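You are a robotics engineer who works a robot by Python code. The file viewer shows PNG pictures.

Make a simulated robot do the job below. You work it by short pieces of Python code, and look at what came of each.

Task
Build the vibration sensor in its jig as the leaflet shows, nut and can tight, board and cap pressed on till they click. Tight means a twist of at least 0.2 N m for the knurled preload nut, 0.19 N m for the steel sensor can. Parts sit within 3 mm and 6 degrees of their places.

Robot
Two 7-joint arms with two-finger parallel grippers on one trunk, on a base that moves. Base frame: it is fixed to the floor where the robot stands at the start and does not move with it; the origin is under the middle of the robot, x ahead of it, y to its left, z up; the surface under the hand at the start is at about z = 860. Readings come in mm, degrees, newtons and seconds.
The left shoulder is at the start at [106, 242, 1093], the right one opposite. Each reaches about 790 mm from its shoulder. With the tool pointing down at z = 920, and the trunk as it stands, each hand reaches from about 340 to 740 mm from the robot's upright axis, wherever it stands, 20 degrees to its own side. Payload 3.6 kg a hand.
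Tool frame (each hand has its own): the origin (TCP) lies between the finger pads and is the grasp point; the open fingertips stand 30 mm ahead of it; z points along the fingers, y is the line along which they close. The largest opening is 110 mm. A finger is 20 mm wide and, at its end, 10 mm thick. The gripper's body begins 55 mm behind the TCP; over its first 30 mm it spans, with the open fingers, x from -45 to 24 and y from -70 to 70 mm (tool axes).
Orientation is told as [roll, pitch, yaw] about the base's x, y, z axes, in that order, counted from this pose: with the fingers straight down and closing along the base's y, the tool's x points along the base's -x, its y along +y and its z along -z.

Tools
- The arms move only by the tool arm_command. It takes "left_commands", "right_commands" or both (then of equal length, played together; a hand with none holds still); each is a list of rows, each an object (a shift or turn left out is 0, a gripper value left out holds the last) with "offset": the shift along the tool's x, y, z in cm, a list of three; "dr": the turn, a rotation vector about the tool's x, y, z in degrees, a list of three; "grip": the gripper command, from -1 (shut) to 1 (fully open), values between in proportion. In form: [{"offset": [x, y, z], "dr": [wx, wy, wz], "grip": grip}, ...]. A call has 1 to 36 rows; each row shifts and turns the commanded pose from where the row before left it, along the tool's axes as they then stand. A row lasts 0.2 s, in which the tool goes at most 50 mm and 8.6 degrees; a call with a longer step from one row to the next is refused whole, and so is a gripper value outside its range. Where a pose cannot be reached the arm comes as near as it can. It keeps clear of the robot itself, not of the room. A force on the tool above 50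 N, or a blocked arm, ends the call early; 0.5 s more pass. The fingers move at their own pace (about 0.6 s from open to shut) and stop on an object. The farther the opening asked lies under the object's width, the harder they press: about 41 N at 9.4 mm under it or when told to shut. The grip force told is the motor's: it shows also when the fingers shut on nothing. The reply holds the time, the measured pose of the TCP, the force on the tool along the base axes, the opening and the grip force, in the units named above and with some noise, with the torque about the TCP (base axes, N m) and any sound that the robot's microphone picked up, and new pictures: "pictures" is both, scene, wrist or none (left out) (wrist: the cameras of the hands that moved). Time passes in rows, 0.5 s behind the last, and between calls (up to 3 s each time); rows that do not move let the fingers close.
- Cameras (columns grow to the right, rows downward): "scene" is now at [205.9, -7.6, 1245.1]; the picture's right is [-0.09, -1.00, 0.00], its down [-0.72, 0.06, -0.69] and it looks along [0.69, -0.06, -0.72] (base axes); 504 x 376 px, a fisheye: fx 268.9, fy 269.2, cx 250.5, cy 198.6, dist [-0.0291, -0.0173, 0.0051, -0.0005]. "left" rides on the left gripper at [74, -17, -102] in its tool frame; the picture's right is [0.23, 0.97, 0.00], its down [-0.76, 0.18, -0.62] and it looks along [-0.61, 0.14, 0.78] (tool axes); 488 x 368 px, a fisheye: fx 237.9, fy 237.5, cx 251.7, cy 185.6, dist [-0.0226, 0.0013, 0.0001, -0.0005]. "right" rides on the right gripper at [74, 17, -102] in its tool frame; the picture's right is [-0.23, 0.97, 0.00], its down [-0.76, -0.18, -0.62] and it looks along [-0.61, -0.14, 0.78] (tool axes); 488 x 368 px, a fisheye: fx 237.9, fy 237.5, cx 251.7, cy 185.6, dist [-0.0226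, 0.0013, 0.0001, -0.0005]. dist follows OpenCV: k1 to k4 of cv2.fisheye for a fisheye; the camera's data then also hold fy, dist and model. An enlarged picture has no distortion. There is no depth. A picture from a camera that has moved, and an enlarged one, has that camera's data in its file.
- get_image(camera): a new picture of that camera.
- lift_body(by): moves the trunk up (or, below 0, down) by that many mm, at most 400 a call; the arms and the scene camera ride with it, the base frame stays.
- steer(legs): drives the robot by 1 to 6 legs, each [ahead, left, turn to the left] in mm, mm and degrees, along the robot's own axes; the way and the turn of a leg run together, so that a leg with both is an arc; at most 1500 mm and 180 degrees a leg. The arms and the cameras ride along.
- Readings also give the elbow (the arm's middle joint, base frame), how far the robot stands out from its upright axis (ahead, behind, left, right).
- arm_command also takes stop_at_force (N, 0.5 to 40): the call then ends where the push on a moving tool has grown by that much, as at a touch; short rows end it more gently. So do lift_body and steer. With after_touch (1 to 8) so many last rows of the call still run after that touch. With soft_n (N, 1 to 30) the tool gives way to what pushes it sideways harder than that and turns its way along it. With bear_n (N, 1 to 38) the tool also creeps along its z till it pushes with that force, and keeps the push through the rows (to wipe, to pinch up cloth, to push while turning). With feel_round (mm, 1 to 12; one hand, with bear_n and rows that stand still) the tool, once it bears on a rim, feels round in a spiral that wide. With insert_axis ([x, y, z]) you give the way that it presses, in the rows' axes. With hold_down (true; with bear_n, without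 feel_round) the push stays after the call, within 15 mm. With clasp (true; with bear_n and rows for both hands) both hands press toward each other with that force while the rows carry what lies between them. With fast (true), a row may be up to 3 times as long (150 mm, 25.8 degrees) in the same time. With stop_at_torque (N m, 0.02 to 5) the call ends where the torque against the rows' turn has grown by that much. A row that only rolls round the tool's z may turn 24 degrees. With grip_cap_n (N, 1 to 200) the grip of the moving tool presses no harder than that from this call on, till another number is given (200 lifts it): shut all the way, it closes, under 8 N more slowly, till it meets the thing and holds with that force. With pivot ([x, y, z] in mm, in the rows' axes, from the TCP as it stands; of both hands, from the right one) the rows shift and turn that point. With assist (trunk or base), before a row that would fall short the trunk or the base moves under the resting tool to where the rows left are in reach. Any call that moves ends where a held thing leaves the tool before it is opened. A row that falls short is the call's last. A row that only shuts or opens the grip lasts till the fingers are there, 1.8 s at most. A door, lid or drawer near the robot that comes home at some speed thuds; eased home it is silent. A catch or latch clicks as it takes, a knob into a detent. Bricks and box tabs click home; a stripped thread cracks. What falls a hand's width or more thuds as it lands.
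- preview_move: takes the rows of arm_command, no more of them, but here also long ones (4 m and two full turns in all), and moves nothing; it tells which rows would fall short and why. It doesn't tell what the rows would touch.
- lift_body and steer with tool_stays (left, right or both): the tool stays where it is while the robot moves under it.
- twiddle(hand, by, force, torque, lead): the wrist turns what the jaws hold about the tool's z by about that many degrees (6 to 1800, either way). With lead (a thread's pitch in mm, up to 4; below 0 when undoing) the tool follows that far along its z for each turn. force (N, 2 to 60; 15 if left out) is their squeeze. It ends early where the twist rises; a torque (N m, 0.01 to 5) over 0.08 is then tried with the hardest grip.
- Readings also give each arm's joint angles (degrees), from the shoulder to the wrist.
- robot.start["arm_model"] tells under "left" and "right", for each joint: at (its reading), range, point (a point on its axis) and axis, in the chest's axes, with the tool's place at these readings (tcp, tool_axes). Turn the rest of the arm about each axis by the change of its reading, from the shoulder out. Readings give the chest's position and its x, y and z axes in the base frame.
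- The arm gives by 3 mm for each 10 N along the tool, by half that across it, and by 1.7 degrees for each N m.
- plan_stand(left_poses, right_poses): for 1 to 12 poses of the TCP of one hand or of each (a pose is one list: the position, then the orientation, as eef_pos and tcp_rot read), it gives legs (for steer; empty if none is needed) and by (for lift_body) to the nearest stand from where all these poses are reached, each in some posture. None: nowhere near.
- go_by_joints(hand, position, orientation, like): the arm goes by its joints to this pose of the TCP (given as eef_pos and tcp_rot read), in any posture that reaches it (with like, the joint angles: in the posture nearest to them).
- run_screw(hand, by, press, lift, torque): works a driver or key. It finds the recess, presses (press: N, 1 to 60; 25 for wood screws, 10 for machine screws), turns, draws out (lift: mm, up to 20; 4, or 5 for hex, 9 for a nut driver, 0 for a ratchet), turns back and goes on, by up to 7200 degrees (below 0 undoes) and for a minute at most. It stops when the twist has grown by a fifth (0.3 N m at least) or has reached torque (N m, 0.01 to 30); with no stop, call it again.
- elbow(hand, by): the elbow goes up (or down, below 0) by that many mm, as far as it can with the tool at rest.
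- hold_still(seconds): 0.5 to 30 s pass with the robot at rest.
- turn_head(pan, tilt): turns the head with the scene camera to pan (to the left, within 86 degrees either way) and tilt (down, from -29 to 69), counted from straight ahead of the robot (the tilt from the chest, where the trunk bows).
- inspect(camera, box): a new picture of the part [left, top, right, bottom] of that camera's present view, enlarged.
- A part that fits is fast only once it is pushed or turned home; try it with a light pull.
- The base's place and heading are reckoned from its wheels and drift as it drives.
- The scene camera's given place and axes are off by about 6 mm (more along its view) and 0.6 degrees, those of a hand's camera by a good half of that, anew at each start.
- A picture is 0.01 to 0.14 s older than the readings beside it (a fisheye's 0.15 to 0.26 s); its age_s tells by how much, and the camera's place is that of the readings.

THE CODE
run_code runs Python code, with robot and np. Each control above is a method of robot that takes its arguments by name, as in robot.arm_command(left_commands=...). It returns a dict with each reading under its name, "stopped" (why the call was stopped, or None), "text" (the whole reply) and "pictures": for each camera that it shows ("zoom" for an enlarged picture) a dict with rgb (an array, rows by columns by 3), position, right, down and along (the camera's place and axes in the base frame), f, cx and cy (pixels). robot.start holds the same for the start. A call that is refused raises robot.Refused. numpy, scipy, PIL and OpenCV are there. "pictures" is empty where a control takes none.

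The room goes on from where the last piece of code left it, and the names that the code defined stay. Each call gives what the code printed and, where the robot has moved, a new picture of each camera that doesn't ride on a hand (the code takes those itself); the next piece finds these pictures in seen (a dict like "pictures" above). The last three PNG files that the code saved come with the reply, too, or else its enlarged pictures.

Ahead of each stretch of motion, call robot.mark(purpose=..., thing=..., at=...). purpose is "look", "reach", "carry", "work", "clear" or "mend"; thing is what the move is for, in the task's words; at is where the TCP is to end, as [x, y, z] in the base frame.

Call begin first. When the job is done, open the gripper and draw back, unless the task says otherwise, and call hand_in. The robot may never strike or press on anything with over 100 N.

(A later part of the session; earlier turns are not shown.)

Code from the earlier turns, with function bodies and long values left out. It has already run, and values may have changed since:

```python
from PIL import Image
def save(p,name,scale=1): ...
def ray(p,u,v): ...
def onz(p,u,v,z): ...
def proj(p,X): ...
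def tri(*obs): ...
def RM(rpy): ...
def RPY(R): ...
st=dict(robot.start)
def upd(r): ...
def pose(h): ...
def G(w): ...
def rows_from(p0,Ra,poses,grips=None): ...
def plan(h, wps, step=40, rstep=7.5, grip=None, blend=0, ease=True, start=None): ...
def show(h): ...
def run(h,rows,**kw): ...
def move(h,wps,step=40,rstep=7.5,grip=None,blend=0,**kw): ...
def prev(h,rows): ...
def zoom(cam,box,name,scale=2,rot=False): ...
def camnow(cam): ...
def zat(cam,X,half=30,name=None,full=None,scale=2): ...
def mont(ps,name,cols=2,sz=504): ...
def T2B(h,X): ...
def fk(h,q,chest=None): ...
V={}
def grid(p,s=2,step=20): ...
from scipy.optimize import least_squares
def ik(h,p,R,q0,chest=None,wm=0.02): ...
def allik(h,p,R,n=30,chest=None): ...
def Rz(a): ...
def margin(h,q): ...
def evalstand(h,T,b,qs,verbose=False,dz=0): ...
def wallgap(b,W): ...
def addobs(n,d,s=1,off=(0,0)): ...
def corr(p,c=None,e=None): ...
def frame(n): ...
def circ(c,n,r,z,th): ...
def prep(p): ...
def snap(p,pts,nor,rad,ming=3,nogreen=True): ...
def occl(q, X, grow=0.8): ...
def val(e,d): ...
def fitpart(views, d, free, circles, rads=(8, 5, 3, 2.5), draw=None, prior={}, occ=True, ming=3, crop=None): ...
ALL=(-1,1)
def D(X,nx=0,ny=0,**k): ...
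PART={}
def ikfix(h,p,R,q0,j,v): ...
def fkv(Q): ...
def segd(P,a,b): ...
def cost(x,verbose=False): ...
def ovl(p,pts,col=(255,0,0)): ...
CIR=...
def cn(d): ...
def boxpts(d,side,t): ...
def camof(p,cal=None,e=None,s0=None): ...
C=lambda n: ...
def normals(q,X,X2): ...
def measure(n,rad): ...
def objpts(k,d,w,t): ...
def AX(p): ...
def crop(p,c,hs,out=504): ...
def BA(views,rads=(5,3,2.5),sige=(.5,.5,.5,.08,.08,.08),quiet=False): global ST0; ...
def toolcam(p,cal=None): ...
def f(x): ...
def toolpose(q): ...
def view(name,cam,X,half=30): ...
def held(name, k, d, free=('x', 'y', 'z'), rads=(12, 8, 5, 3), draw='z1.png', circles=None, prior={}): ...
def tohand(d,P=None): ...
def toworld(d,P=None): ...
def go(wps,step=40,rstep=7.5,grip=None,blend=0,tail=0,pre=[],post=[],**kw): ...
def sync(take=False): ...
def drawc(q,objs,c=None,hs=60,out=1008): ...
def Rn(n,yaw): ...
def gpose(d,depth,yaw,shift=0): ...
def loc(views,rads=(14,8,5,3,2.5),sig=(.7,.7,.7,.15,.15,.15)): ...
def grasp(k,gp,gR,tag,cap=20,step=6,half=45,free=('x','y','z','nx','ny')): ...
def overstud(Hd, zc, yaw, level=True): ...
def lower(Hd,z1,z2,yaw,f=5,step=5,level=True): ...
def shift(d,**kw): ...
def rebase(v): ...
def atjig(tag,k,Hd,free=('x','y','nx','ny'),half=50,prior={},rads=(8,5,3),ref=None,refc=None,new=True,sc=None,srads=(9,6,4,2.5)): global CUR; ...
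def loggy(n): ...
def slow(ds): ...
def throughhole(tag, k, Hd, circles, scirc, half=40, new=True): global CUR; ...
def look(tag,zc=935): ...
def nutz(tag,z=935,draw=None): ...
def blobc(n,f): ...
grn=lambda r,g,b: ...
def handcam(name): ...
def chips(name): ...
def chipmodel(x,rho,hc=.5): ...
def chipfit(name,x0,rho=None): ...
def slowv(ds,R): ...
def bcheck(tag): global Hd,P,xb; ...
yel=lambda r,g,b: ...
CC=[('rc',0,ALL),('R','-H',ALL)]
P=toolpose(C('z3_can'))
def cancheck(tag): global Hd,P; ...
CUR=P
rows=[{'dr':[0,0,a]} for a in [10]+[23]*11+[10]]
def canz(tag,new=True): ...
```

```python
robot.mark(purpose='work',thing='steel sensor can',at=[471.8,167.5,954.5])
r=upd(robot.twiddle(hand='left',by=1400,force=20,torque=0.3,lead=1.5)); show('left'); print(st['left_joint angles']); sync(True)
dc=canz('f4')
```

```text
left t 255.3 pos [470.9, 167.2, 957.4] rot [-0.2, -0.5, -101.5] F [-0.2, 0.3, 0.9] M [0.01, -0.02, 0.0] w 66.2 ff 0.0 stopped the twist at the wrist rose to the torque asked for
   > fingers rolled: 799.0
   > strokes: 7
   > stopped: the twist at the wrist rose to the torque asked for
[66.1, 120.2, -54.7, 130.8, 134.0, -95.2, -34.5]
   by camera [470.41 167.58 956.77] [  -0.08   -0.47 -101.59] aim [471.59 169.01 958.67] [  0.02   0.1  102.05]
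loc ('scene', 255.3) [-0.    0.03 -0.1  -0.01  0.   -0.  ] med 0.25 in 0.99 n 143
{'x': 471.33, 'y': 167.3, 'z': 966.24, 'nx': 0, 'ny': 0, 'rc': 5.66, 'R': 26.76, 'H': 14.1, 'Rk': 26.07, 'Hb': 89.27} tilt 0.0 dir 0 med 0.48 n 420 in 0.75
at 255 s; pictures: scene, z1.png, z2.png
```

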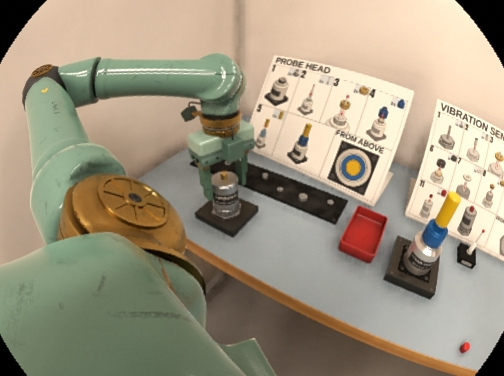

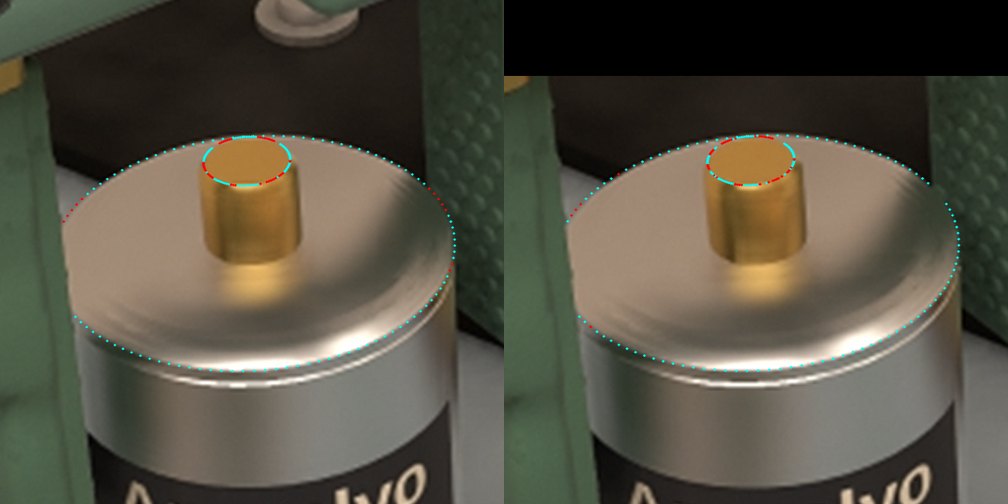

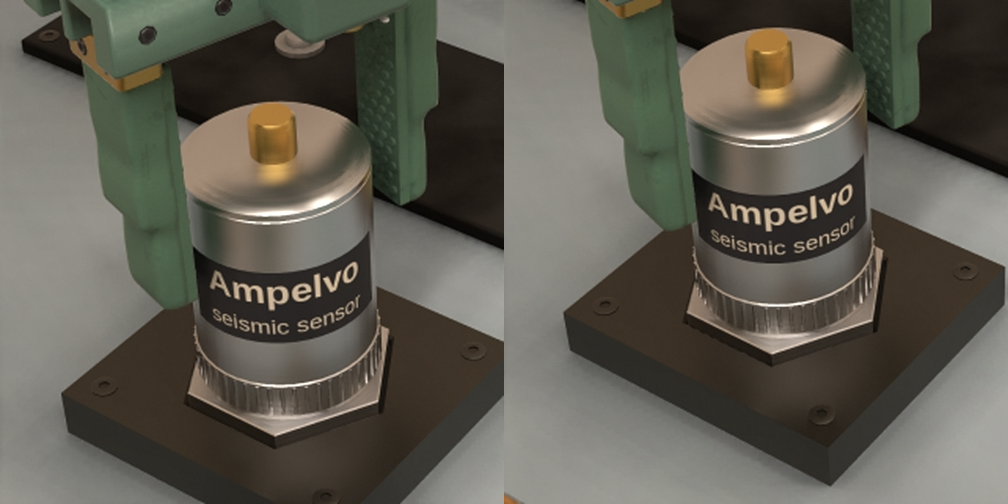

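```python
print('hex top',tri((C('l_jig'),(782+.5)/2-.5,(597+.5)/2-.5),(C('s_jig'),(326+.5)/2-.5,(558+.5)/2-.5)),tri((C('l_jig'),(373+.5)/2-.5,(543+.5)/2-.5),(C('s_jig'),(855+.5)/2-.5,(472+.5)/2-.5)))
view('f4_held','left',[471,167,952],92); view('f4_jig','left',[471,167,880],100); P=loc(['f4_jig'])
CAN=fitpart([C('f4_held'),C('f4_s'),C('f4_sj')],dc,['x','y','z','nx','ny'],CC,(12,8,5,3,2.5))
view('f4_gap','scene',[455,150,882],16); save(V['f4_gap'],'z2.png')
PC=[('rc',0,ALL),('R','-H',(-1,.2)),('R','-Hb',(.3,1))]; CIR['cap']=PC
for n,uv in (('s_cap',(269,208)),('r_cap',(231,271)),('o3_cap',(286,203)),('y3_cap',(257,320))):
    X=onz(C(n),*uv,874.4); print(n,end=' ')
    d=fitpart([C(n)],D(X,rc=7.5,R=8.8,H=1.4,Hb=15.5),['x','y','rc','R','H','Hb'],PC,(4,3,2.5),'z1.png' if n=='y3_cap' else None)
PART['cap']=d
```

```text
hex top (array([505.44, 226.74, 826.99]), [0.98, 0.98]) (array([493.93, 147.21, 847.41]), [3.45, 3.45])
loc ('left', 255.3) [ 0.92  0.13 -0.85  0.06 -0.15  0.03] med 0.29 in 0.91 n 44
   tool [471.65 167.82 955.83] [   0.05   -0.37 -101.56]
{'x': 471.03, 'y': 167.27, 'z': 966.4, 'nx': 0.003, 'ny': -0.006, 'rc': 5.66, 'R': 26.76, 'H': 14.1, 'Rk': 26.07, 'Hb': 89.27} tilt 0.4 dir -63 med 0.50 n 646 in 0.73
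s_cap {'x': 471.79, 'y': -395.09, 'z': np.float64(874.4), 'nx': 0, 'ny': 0, 'rc': 7.48, 'R': 8.69, 'H': 1.18, 'Hb': 15.3} tilt 0.0 dir 0 med 0.25 n 218 in 0.92
r_cap {'x': 471.47, 'y': -396.42, 'z': np.float64(874.4), 'nx': 0, 'ny': 0, 'rc': 7.75, 'R': 8.81, 'H': 2.2, 'Hb': 15.99} tilt 0.0 dir 0 med 0.25 n 228 in 0.86
o3_cap {'x': 471.77, 'y': -395.66, 'z': np.float64(874.4), 'nx': 0, 'ny': 0, 'rc': 7.5, 'R': 8.76, 'H': 1.44, 'Hb': 15.55} tilt 0.0 dir 0 med 0.16 n 227 in 0.95
y3_cap {'x': 475.46, 'y': -396.53, 'z': np.float64(874.4), 'nx': 0, 'ny': 0, 'rc': 7.48, 'R': 8.75, 'H': 1.42, 'Hb': 15.2} tilt 0.0 dir 0 med 0.21 n 236 in 0.96
at 255 s; pictures: z2.png, z1.png
```

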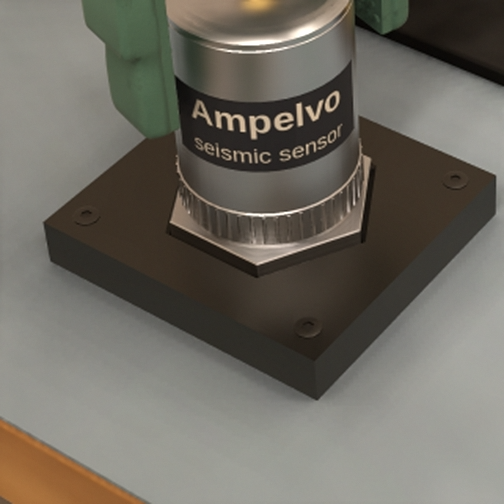

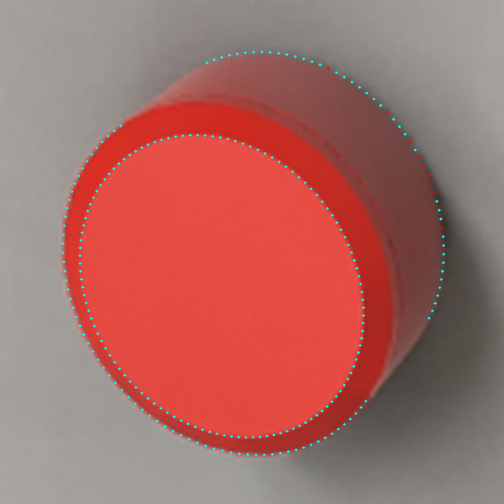

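```python
print('hex top',tri((C('a_jig'),127,180),(C('s_jig'),356.3,338.7)),tri((C('a_jig'),157,263),(C('s_jig'),427.3,235.7)))
PART['cap'].update(x=471.7,y=-395.7,rc=7.5,R=8.75,H=1.4,Hb=15.4)
CUR=P
robot.mark(purpose='clear',thing='steel sensor can',at=[472,125,1018])
go([([471.5,167.6,1008],None),([472,125,1018],[0,0,-95])],step=24,blend=14)
view('g4_s','scene',[471,167,925],30); loc(['g4_s'],(8,5,3,2.5))
d=fitpart([C('g4_s')],dict(CAN,nx=0,ny=0),['x','y'],CC,(5,3,2.5))
q0=np.array(st['left_joint angles']); q1,e=ikfix('left',np.array([470,-90,985.]),RM([0,0,-65]),np.array([125,60,-97,130,145,-115,69.]),0,125)
Pp,Rr_,pts=fkv(q0+(q1-q0)*np.linspace(0,1,7)[:,None])
for i in range(7): print(Pp[i].round(0),RPY(Rr_[i]).round(0),pts[3][i].round(0))
gp,gR,n=gpose(PART['cap'],11.5,-45)
prev('left',plan('left',[([460,40,990],[0,0,-85]),([455,-190,980],[0,0,-60]),(gp+n*60,gR),(gp+n*22,None)],blend=40,start=tuple(CUR)))
```

```text
hex top (array([471.67, 160.58, 836.2 ]), [3.34, 3.34]) (array([498.21, 154.24, 855.2 ]), [10.61, 10.61])
left t 256.8 pos [470.0, 123.4, 1020.7] rot [0.0, -0.1, -94.9] F [0.1, -0.2, -0.4] M [0.0, -0.01, 0.01] w 66.2 ff 0.0 stopped None
   > left joints allow a turn about the tool's z of: [190.0, -220.0]
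   q [53.7, 120.8, -30.5, 130.9, 148.2, -102.3, -18.0] elbow [249.9, 307.1, 1220.1]
   by camera [ 471.05  123.32 1020.26] [ -0.07  -0.07 -95.  ] aim [ 472.  125. 1018.] [  0.   0. -95.]
loc ('scene', 256.8) [-0.28 -0.24 -0.08  0.01 -0.02  0.02] med 0.02 in 0.99 n 88
{'x': 471.11, 'y': 167.18, 'z': 966.4, 'nx': 0, 'ny': 0, 'rc': 5.66, 'R': 26.76, 'H': 14.1, 'Rk': 26.07, 'Hb': 89.27} tilt 0.0 dir 0 med 0.46 n 100 in 0.81
[ 469.  123. 1021.] [ -0.  -0. -95.] [ 248.  309. 1224.]
[472.  97. 994.] [ -3.  -8. -86.] [ 271.  324. 1170.]
[475.  57. 977.] [ -7. -12. -79.] [ 308.  321. 1127.]
[477.  11. 969.] [-11. -12. -75.] [ 353.  304. 1103.]
[475. -32. 970.] [-11. -10. -72.] [ 398.  275. 1100.]
[471. -67. 976.] [ -8.  -5. -69.] [ 436.  238. 1119.]
[470. -90. 985.] [  0.  -0. -65.] [ 461.  199. 1156.]
left hand would fall short: row 11, 12, 13, 14, 15 (row 11: joint 2 at its end (1 is at the shoulder); short by 37.0 mm and 3.0 degrees; another posture of the arm reaches the last pose; with assist the robot looks for a place from which the rows are in reach)
at 257 s; pictures: scene, 880_zoom.png
```

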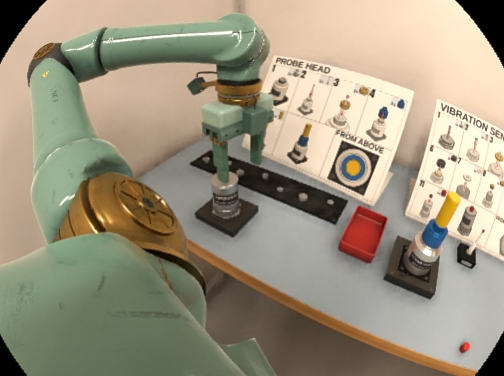

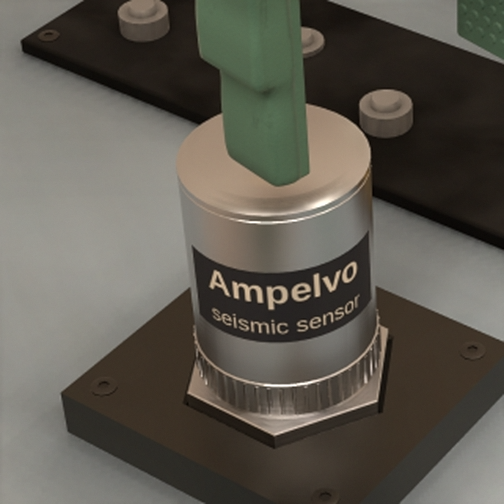

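```python
print('hex top',tri((C('a_jig'),127,180),(C('s_jig'),427.3,235.7)),tri((C('a_jig'),157,263),(C('s_jig'),369.8,161.2)))
robot.mark(purpose='reach',thing='cap',at=list(map(float,gp)))
r=upd(robot.go_by_joints(hand='left',position=[470,-90,985],orientation=[0,0,-65],like=[float(x) for x in q1])); show('left'); print(st['left_joint angles'],st['left_elbow']); sync(True)
assert st['left_elbow'][2]>1120 and st['left_joint angles'][0]>90 and not st['stopped']
go([([458,-220,982],[0,0,-55]),(gp+n*62,gR),(gp+n*25,None)],step=38,blend=35,grip=32,post=slow([4,2]),tail=1); CUR[0]=gp+n*19
view('h4_m','left',cn(PART['cap'])[0]-[0,0,5],32); aim=CUR[0].copy()
red=lambda r,g,b:(r>g+110)
Hd=held('h4_m','cap',tohand(PART['cap'],toolpose(C('h4_m'))),('x','y','z'),(24,16,10,5,3))
```

```text
hex top (array([474.62, 134.61, 878.13]), [0.0, 0.0]) (array([500.74, 153.66, 877.63]), [0.42, 0.42])
left t 259.4 pos [470.1, -90.0, 984.7] rot [-0.1, 0.1, -64.9] F [0.4, 0.1, -0.7] M [0.03, -0.01, -0.05] w 66.2 ff 0.1 stopped None
[125.4, 61.2, -97.0, 131.8, 142.7, -112.5, 65.6] [460.4, 198.9, 1153.7]
   by camera [469.91 -89.58 985.36] [ -0.04   0.01 -64.93] aim [ 472.  125. 1018.] [  0.   0. -95.]
left t 262.2 pos [470.5, -396.3, 909.9] rot [0.2, -0.1, -45.3] F [0.2, 0.8, 0.0] M [-0.02, 0.01, -0.01] w 32.2 ff 0.0 stopped None
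   > left joints allow a turn about the tool's z of: [290.0, -120.0]
   q [112.4, 2.8, -100.5, 79.9, 130.4, -98.3, 83.8] elbow [484.2, -108.9, 1140.6]
   by camera [ 470.43 -396.69  909.23] [  0.29   0.04 -45.38] aim [ 471.7 -395.7  917.9] [  0.   0. -45.]
{'x': -0.95, 'y': 1.41, 'z': -37.33, 'nx': np.float64(-0.001), 'ny': np.float64(0.005), 'rc': 7.5, 'R': 8.75, 'H': 1.4, 'Hb': 15.4} tilt 0.3 dir 97 med 0.27 n 200 in 0.83
at 262 s; pictures: scene, z1.png
```

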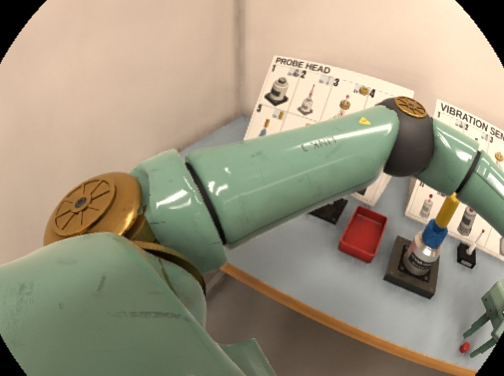

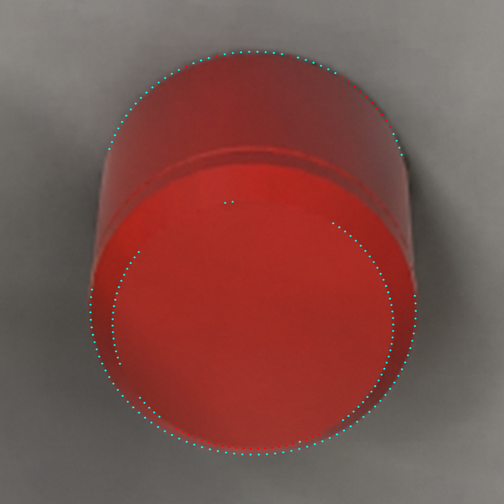

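```python
CUR[0]=aim+.75*(cn(PART['cap'])[0]-cn(toworld(Hd))[0])
Hd=grasp('cap',gp,gR,'i4_m',cap=22,half=34)
```

```text
left t 263.7 pos [471.1, -394.7, 891.5] rot [0.2, -0.1, -45.3] F [0.5, 0.2, 0.3] M [0.02, -0.02, -0.01] w 32.2 ff 0.2 stopped None
   > left joints allow a turn about the tool's z of: [290.0, -120.0]
   q [110.3, 2.9, -101.2, 80.1, 127.8, -96.7, 83.3] elbow [489.4, -110.1, 1126.4]
   by camera [ 471.5  -394.77  891.44] [  0.18   0.   -45.29] aim [ 471.7 -395.7  892.9] [  0.   0. -45.]
left t 264.9 pos [471.8, -394.9, 892.2] rot [0.1, 0.2, -45.3] F [-0.7, 0.1, 0.5] M [0.0, 0.01, 0.01] w 16.9 ff 19.8 stopped None
   > left joints allow a turn about the tool's z of: [290.0, -120.0]
   by camera [ 471.21 -395.6   892.73] [  0.13   0.15 -45.34] aim [ 471.7 -395.7  892.9] [  0.   0. -45.]
{'x': -4.93, 'y': -0.94, 'z': -10.69, 'nx': -0.157, 'ny': -0.049, 'rc': 7.5, 'R': 8.75, 'H': 1.4, 'Hb': 15.4} tilt 9.5 dir -163 med 0.42 n 144 in 0.67
at 265 s; pictures: scene, z1.png
```

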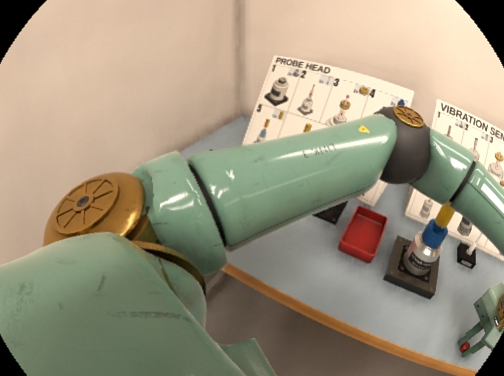

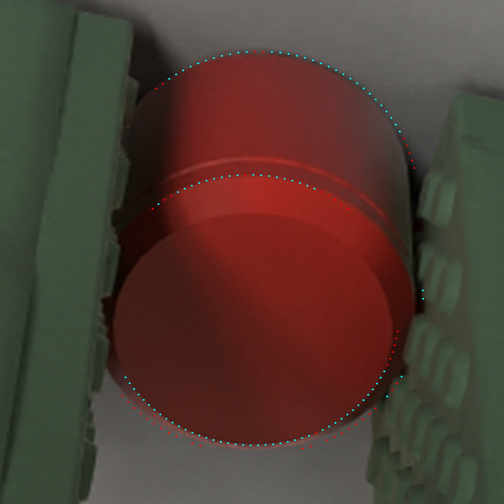

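```python
Hd=held('i4_m','cap',dict(Hd,x=0,y=0,z=-18.5,nx=0,ny=0),('x','y'),(14,8,5,3),circles=PC[1:],draw=None)
held('i4_m','cap',Hd,('x','y','z','nx','ny'),(3,2.5),draw=None)
Hd=held('i4_m','cap',Hd,('x','y','z'),(3,2.5),draw='z3.png')
assert abs(Hd['x'])<2.5 and abs(Hd['z']+18.5)<2
PART['base'].update(x=471.1,y=167.2)
hp,hR=overstud(Hd,966.4+16+6,15,False); print(hp)
robot.mark(purpose='carry',thing='cap',at=list(map(float,hp-[0,0,20])))
go([(CUR[0]+[0,0,40],None),([452,-260,975],[0,0,-32]),([450,-150,985],[0,0,-20]),([460,55,988],[0,0,8]),([465,105,1024],[0,0,14]),(hp+[0,0,12],hR)],step=40,rstep=8.3,blend=30,post=slow([5,4,2,1]),tail=1); CUR[0]=hp.copy()
aim=CUR[0].copy()
def capcheck(tag):
    global P
    X=cn(toworld(Hd))[0]
    view(tag+'_held','left',X-[0,0,5],34); view(tag+'_can','left',[471,167,952],62); view(tag+'_jig','left',[471,167,880],80); view(tag+'_s','scene',X-[0,0,20],18); view(tag+'_sj','scene',[471,166,895],36)
    loc([tag+'_s',tag+'_sj'],(8,5,3,2.5)); held(tag+'_held','cap',Hd,('x','y','z','nx','ny'),(4,3),draw=None)
    P=loc([tag+'_jig']); W=toworld(Hd,P); c,n=cn(W)
    dc=fitpart([C(tag+'_can'),C(tag+'_s')],dict(CAN,nx=0,ny=0),['x','y','z'],[('R','-H',(-.3,1))],(8,5,3)); B=cn(dc)[0]
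    print('hand cam: top',c-B,'bottom',c-16*n-B,n*57.3)
    mont([V[tag+'_can'],drawc(C(tag+'_s'),[(W,PC),(dc,CC)],X-[0,0,15],100,504)],'z1.png')
capcheck('j4')
```

```text
{'x': 1.04, 'y': 0.53, 'z': -18.5, 'nx': 0, 'ny': 0, 'rc': 7.5, 'R': 8.75, 'H': 1.4, 'Hb': 15.4} tilt 0.0 dir 0 med 0.55 n 73 in 0.58
{'x': 0.27, 'y': 0.16, 'z': -16.94, 'nx': 0.006, 'ny': -0.012, 'rc': 7.5, 'R': 8.75, 'H': 1.4, 'Hb': 15.4} tilt 0.8 dir -65 med 0.35 n 156 in 0.78
{'x': 0.17, 'y': 0.12, 'z': -16.76, 'nx': 0, 'ny': 0, 'rc': 7.5, 'R': 8.75, 'H': 1.4, 'Hb': 15.4} tilt 0.0 dir 0 med 0.31 n 165 in 0.78
[ 470.97  167.04 1005.16]
left t 269.7 pos [472.6, 167.6, 1004.5] rot [0.1, 0.0, 14.6] F [0.7, 0.8, 0.1] M [0.01, -0.05, 0.0] w 16.9 ff 19.7 stopped None
   > left joints allow a turn about the tool's z of: [290.0, -120.0]
   q [98.6, 110.5, -65.0, 128.0, 152.7, -132.4, 106.5] elbow [248.7, 337.0, 1115.1]
   by camera [ 472.12  166.92 1003.3 ] [ 0.09 -0.06 14.68] aim [ 470.97  167.04 1017.16] [ 0.  0. 15.]
loc ('scene', 269.7) [-0.13 -0.3  -0.04  0.01 -0.01  0.03] med 0.01 in 0.99 n 141
{'x': 0.13, 'y': 0.13, 'z': -16.75, 'nx': -0.006, 'ny': 0.0, 'rc': 7.5, 'R': 8.75, 'H': 1.4, 'Hb': 15.4} tilt 0.3 dir 176 med 0.23 n 168 in 0.87
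loc ('left', 269.7) [ 0.16  0.09  1.16  0.07 -0.08 -0.01] med 0.26 in 0.98 n 61
   tool [ 472.44  167.12 1004.6 ] [ 0.13 -0.16 14.67]
{'x': 471.36, 'y': 167.11, 'z': 966.3, 'nx': 0, 'ny': 0, 'rc': 5.66, 'R': 26.76, 'H': 14.1, 'Rk': 26.07, 'Hb': 89.27} tilt 0.0 dir 0 med 0.39 n 144 in 0.75
hand cam: top [ 1.25  0.22 21.54] bottom [1.29 0.27 5.54] [-0.12 -0.17 57.3 ]
at 270 s; pictures: scene, z3.png, z1.png
```

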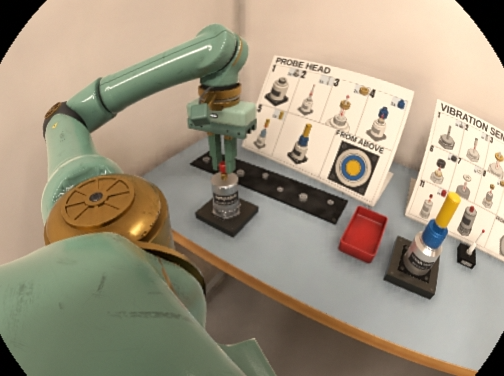

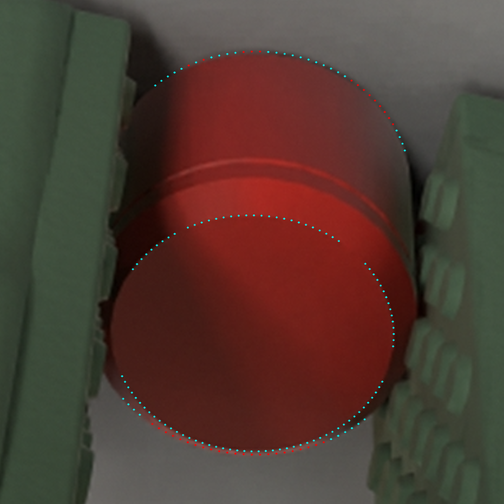

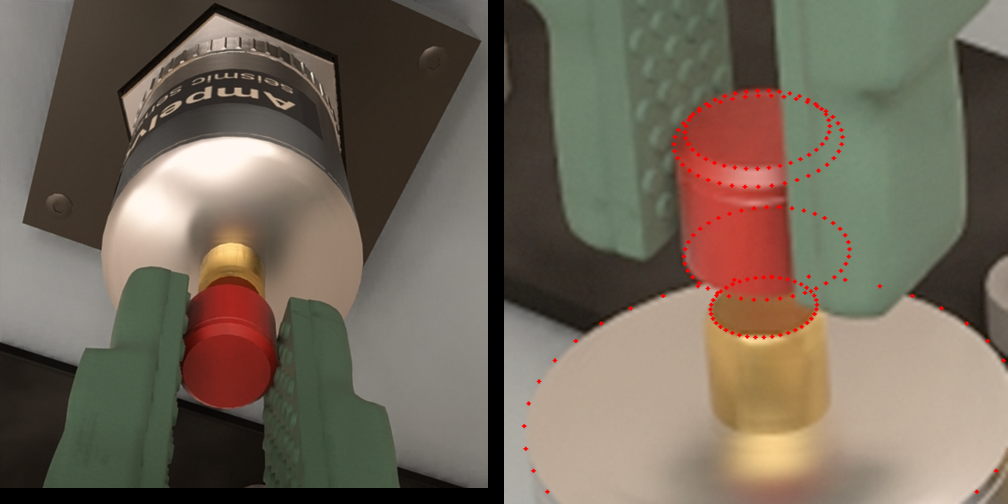

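```python
CUR=P
r=go([(CUR[0]+[-1.0,-.2,-2.5],None),(CUR[0]+[-1.0,-.2,-13],None)],step=2.2,stop_at_force=4)
if not r['stopped']:
    robot.mark(purpose='work',thing='cap',at=list(map(float,CUR[0]-[0,0,6])))
    r=shift([0,0,-7.8],step=1.6,stop_at_force=15,tail=3)
capcheck('k4')
```

```text
left t 271.6 pos [470.5, 166.8, 993.1] rot [0.1, -0.1, 14.6] F [-0.8, 0.4, -0.2] M [0.01, 0.01, 0.01] w 16.9 ff 19.6 stopped None
   > left joints allow a turn about the tool's z of: [290.0, -120.0]
   q [99.8, 111.5, -68.3, 129.1, 149.2, -129.3, 104.1] elbow [248.8, 337.5, 1110.1]
   by camera [470.18 168.18 991.72] [ 0.15 -0.15 14.61] aim [471.44 166.92 991.6 ] [ 0.13 -0.16 14.67]
left t 273.6 pos [471.1, 167.8, 988.0] rot [0.1, -0.1, 14.6] F [-3.6, -2.3, 9.3] M [0.0, 0.02, -0.02] w 16.9 ff 19.4 stopped None
   > left joints allow a turn about the tool's z of: [300.0, -120.0]
   > heard: snap
   q [100.0, 111.6, -69.7, 129.3, 147.5, -127.8, 103.0] elbow [245.1, 336.1, 1110.4]
   by camera [471.16 166.98 987.84] [ 0.04 -0.19 14.67] aim [471.44 166.92 983.8 ] [ 0.13 -0.16 14.67]
loc ('scene', 273.6) [-0.18 -0.27 -0.02  0.01 -0.01  0.03] med 0.01 in 0.98 n 151
{'x': 0.23, 'y': 0.14, 'z': -16.82, 'nx': 0.009, 'ny': 0.002, 'rc': 7.5, 'R': 8.75, 'H': 1.4, 'Hb': 15.4} tilt 0.5 dir 11 med 0.23 n 169 in 0.85
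loc ('left', 273.6) [-0.1   0.05 -0.66 -0.02  0.05  0.02] med 0.25 in 0.97 n 61
   tool [470.96 167.03 987.11] [ 0.03 -0.14 14.69]
{'x': 471.48, 'y': 167.31, 'z': 966.25, 'nx': 0, 'ny': 0, 'rc': 5.66, 'R': 26.76, 'H': 14.1, 'Rk': 26.07, 'Hb': 89.27} tilt 0.0 dir 0 med 0.31 n 140 in 0.86
hand cam: top [-0.35 -0.1   4.1 ] bottom [ -0.32  -0.08 -11.9 ] [-0.12 -0.07 57.3 ]
at 274 s; pictures: scene, z1.png
```

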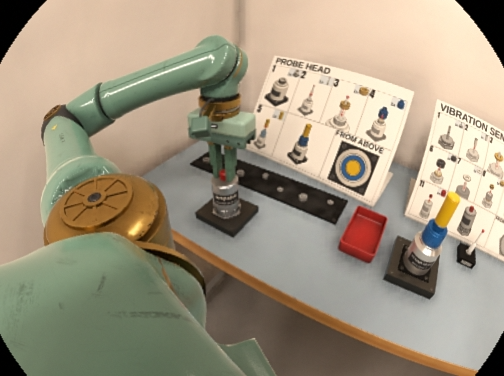

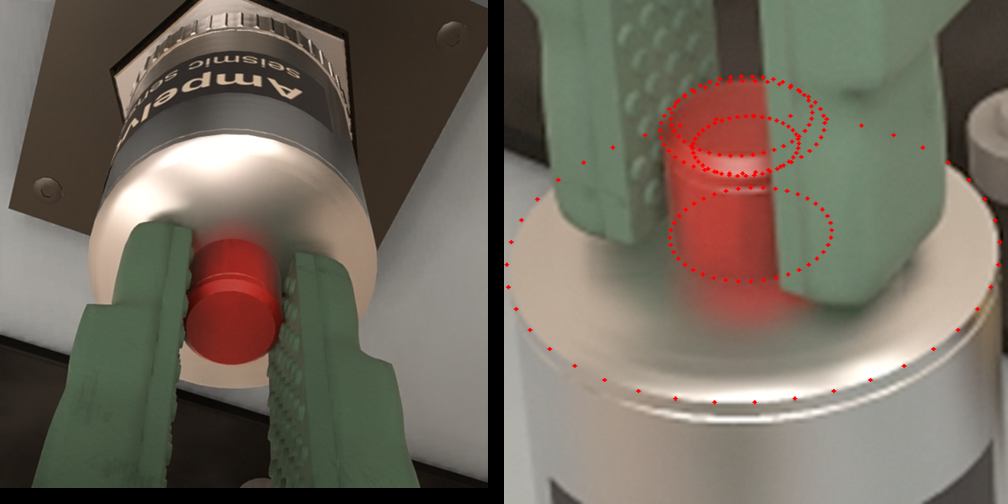

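```python
robot.mark(purpose='clear',thing='cap',at=[470,250,1070])
run('left',[{'grip':G(70)}])
CUR=[np.array([471.3,167.0,984.5]),RM([.1,-.15,14.7])]
go([([471.3,167,1035],None),([470,250,1075],[0,-5,10])],step=30,blend=18,grip=110,tail=1)
view('l4_s','scene',[471,167,920],34); loc(['l4_s'],(8,5,3,2.5))
dc=fitpart([C('l4_s')],dict(CAN,nx=0,ny=0),['x','y'],[('R','-H',(-.7,1))],(5,3,2.5))
dp=fitpart([C('l4_s')],dict(PART['cap'],x=dc['x'],y=dc['y'],z=970.3),['x','z'],PC,(5,3,2.5))
save(V['l4_s'],'z1.png',2)
Image.fromarray(drawc(C('l4_s'),[(dc,[(27.3,878.0-dc['z'])])],[465,160,885],110,880)).save('z2.png')
save(camnow('scene'),'s.png',2)
```

```text
left t 275.8 pos [471.2, 167.8, 988.0] rot [0.1, 0.0, 14.6] F [0.4, -0.2, 0.0] M [0.01, 0.01, 0.02] w 69.9 ff 0.0 stopped None
   > left joints allow a turn about the tool's z of: [290.0, -120.0]
left t 277.5 pos [469.6, 250.5, 1072.7] rot [-0.3, -4.8, 10.1] F [0.1, -0.3, 0.7] M [0.01, 0.02, -0.03] w 109.5 ff 0.0 stopped None
   > left joints allow a turn about the tool's z of: [260.0, -130.0]
   q [84.4, 122.5, -47.8, 115.2, 156.3, -130.8, 80.5] elbow [194.5, 330.4, 1165.3]
   by camera [ 469.34  249.7  1072.03] [-0.31 -4.73 10.12] aim [ 470.  250. 1075.] [ 0. -5. 10.]
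loc ('scene', 277.5) [-0.22 -0.07 -0.03  0.01 -0.    0.03] med 0.01 in 0.99 n 69
{'x': 471.27, 'y': 167.15, 'z': 966.4, 'nx': 0, 'ny': 0, 'rc': 5.66, 'R': 26.76, 'H': 14.1, 'Rk': 26.07, 'Hb': 89.27} tilt 0.0 dir 0 med 0.28 n 89 in 0.80
{'x': 471.49, 'y': 167.15, 'z': 969.89, 'nx': 0, 'ny': 0, 'rc': 7.5, 'R': 8.75, 'H': 1.4, 'Hb': 15.4} tilt 0.0 dir 0 med 0.26 n 214 in 0.84
at 277 s; pictures: scene, z1.png, z2.png, s.png
```

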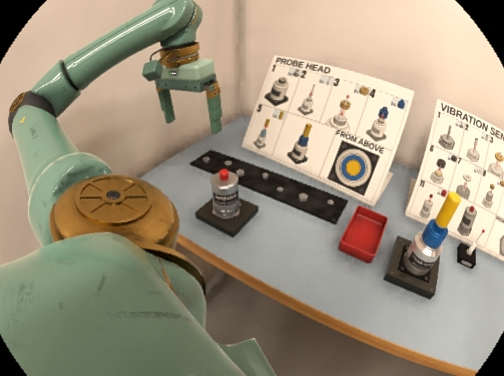

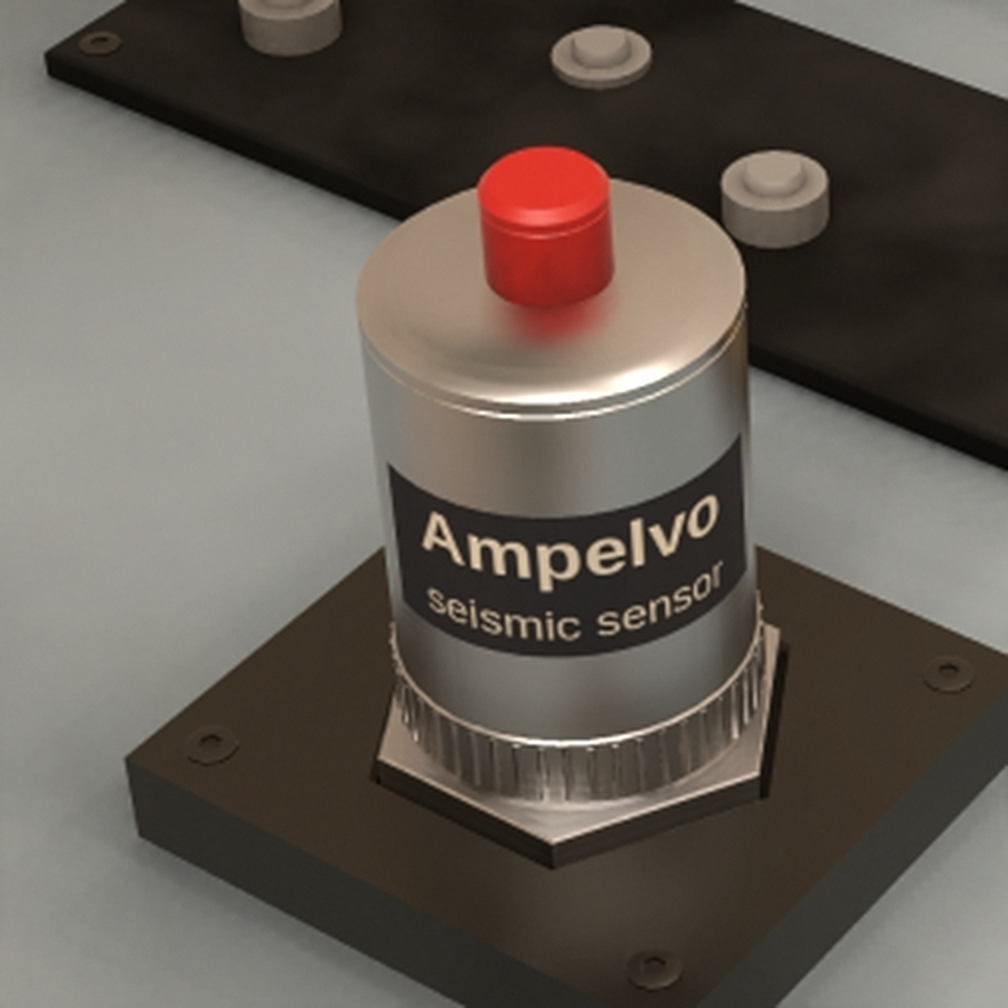

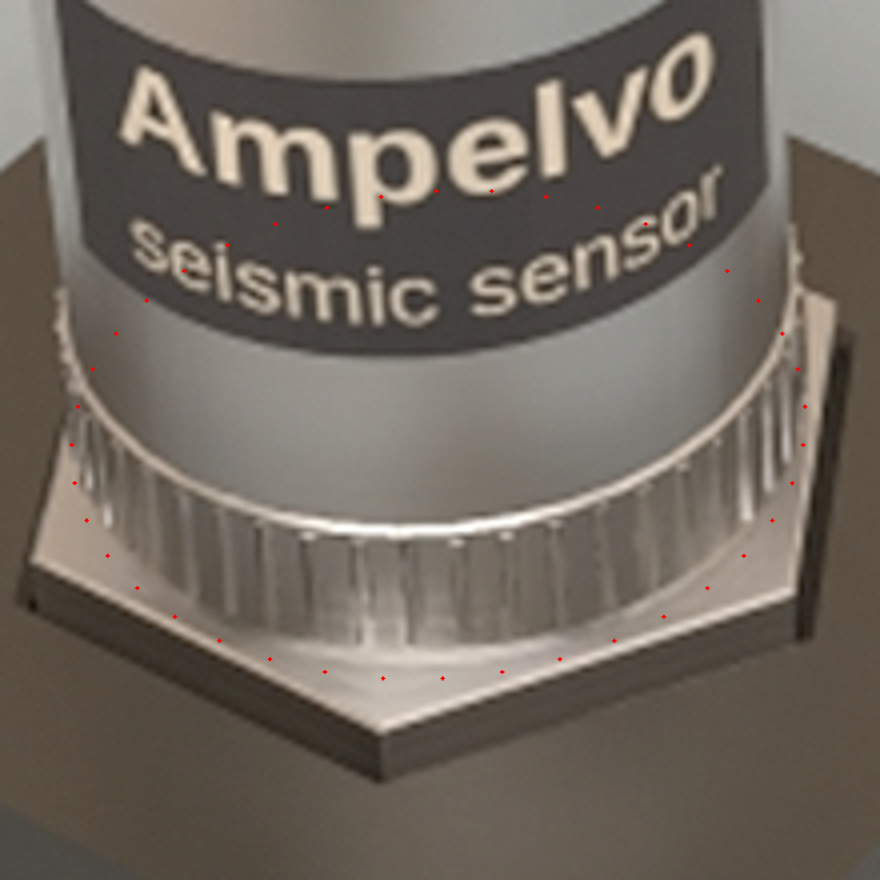

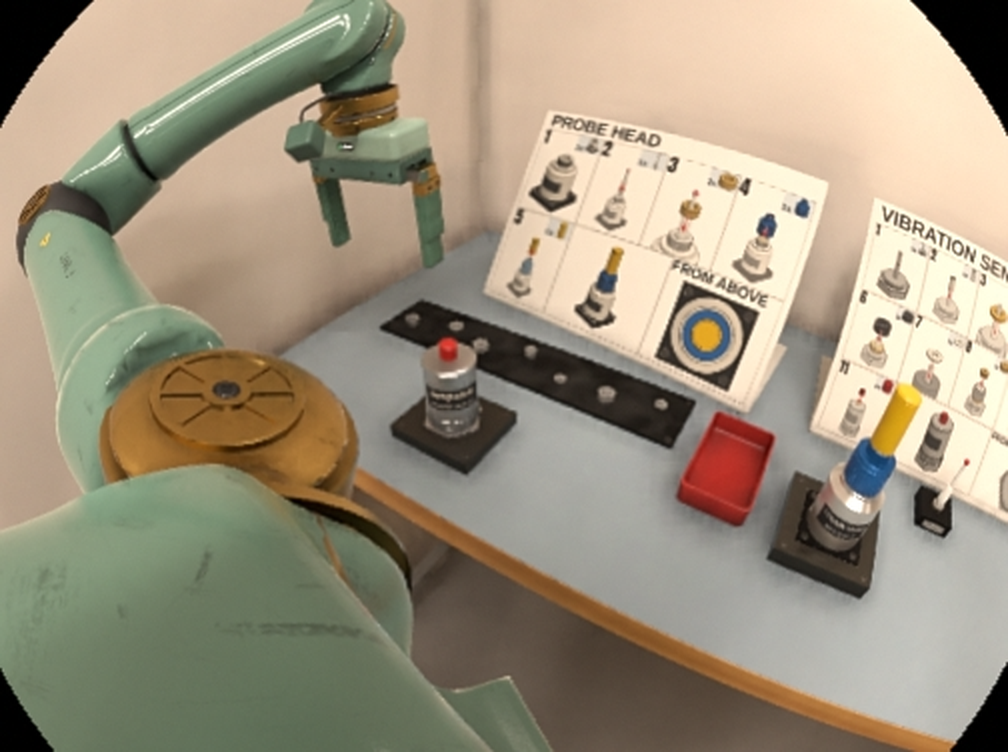

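```python
def hexfit(views,x0):
    x=np.array(x0,float); t=np.linspace(-.8,.8,15)
    def pts(x,k,t):
        a=np.radians(x[4]+60*k); u=np.array([np.cos(a),np.sin(a),0]); v=np.array([-u[1],u[0],0]); return x[:3]+u*x[3]+np.outer(t*x[3]*.577,v)
    for rad in(6,4,2.5):
        M=[]
        for n in views:
            q=C(n)
            for k in range(6):
                a=np.radians(x[4]+60*k); w=(q['position']-x[:3])[:2]
                if np.dot([np.cos(a),np.sin(a)],w/np.linalg.norm(w))<-.3: continue
                Pq,N=normals(q,pts(x,k,t),pts(x,k,t+.01)); E,ok=snap(q,Pq,N,rad,15); M.append((q,k,t[ok],E[ok],N[ok]))
        s=least_squares(lambda x:np.concatenate([((proj(q,pts(x,k,tt))-E)*N).sum(1) for q,k,tt,E,N in M]),x,loss='cauchy',f_scale=.6); x=s.x
    print(x,np.median(np.abs(s.fun)))
hexfit(['f_base','t_jig','s_jig','a_jig'],[471.1,166.9,878.3,28,6.7])
KN=[('rc',0,ALL),('R','-H',(-.3,1)),('Rk','-Hk',(.1,1))]
a=fitpart([C('s_can')],dict(PART['can'],x=588.77,y=-365.06,z=944.7,Rk=27.6,Hk=74.5),['x','y','Rk','Hk'],KN,(4,3))
mont([drawc(C('s_can'),[(a,[(27.3,858.4-944.7)])],[580,-355,868],130,700),drawc(C('o3_can'),[(dict(a,x=589.02,y=-364.65),[(27.3,858.4-944.7)])],[580,-358,868],130,700)],'z1.png',2,700)
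```

```text
[471.12 166.9  877.63  28.04   6.7 ] 0.23275949924462502
{'x': 588.88, 'y': -365.17, 'z': 944.7, 'nx': 0, 'ny': 0, 'rc': 5.66, 'R': 26.76, 'H': 14.1, 'Rk': 27.28, 'Hb': 89.27, 'Hk': 74.82} tilt 0.0 dir 0 med 0.27 n 244 in 0.91
at 277 s; pictures: z1.png
```

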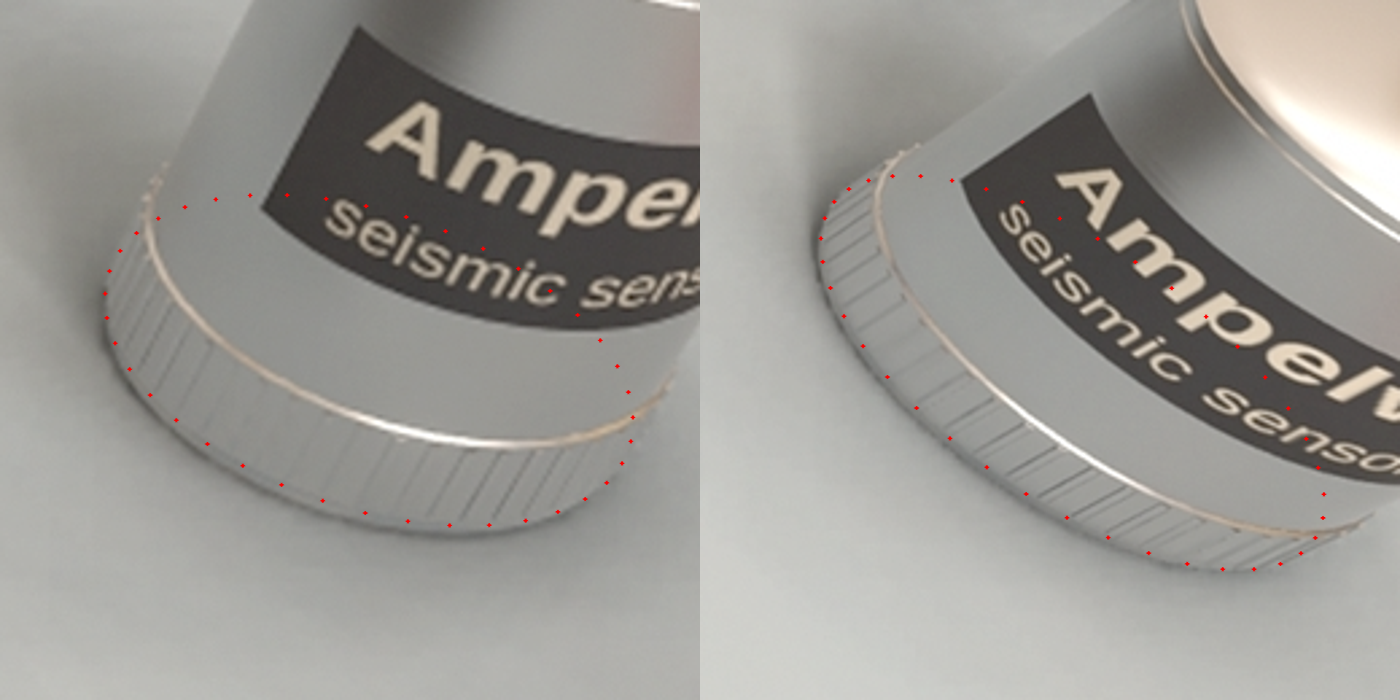

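Request:
hand_in()

```text
Handed in.
```

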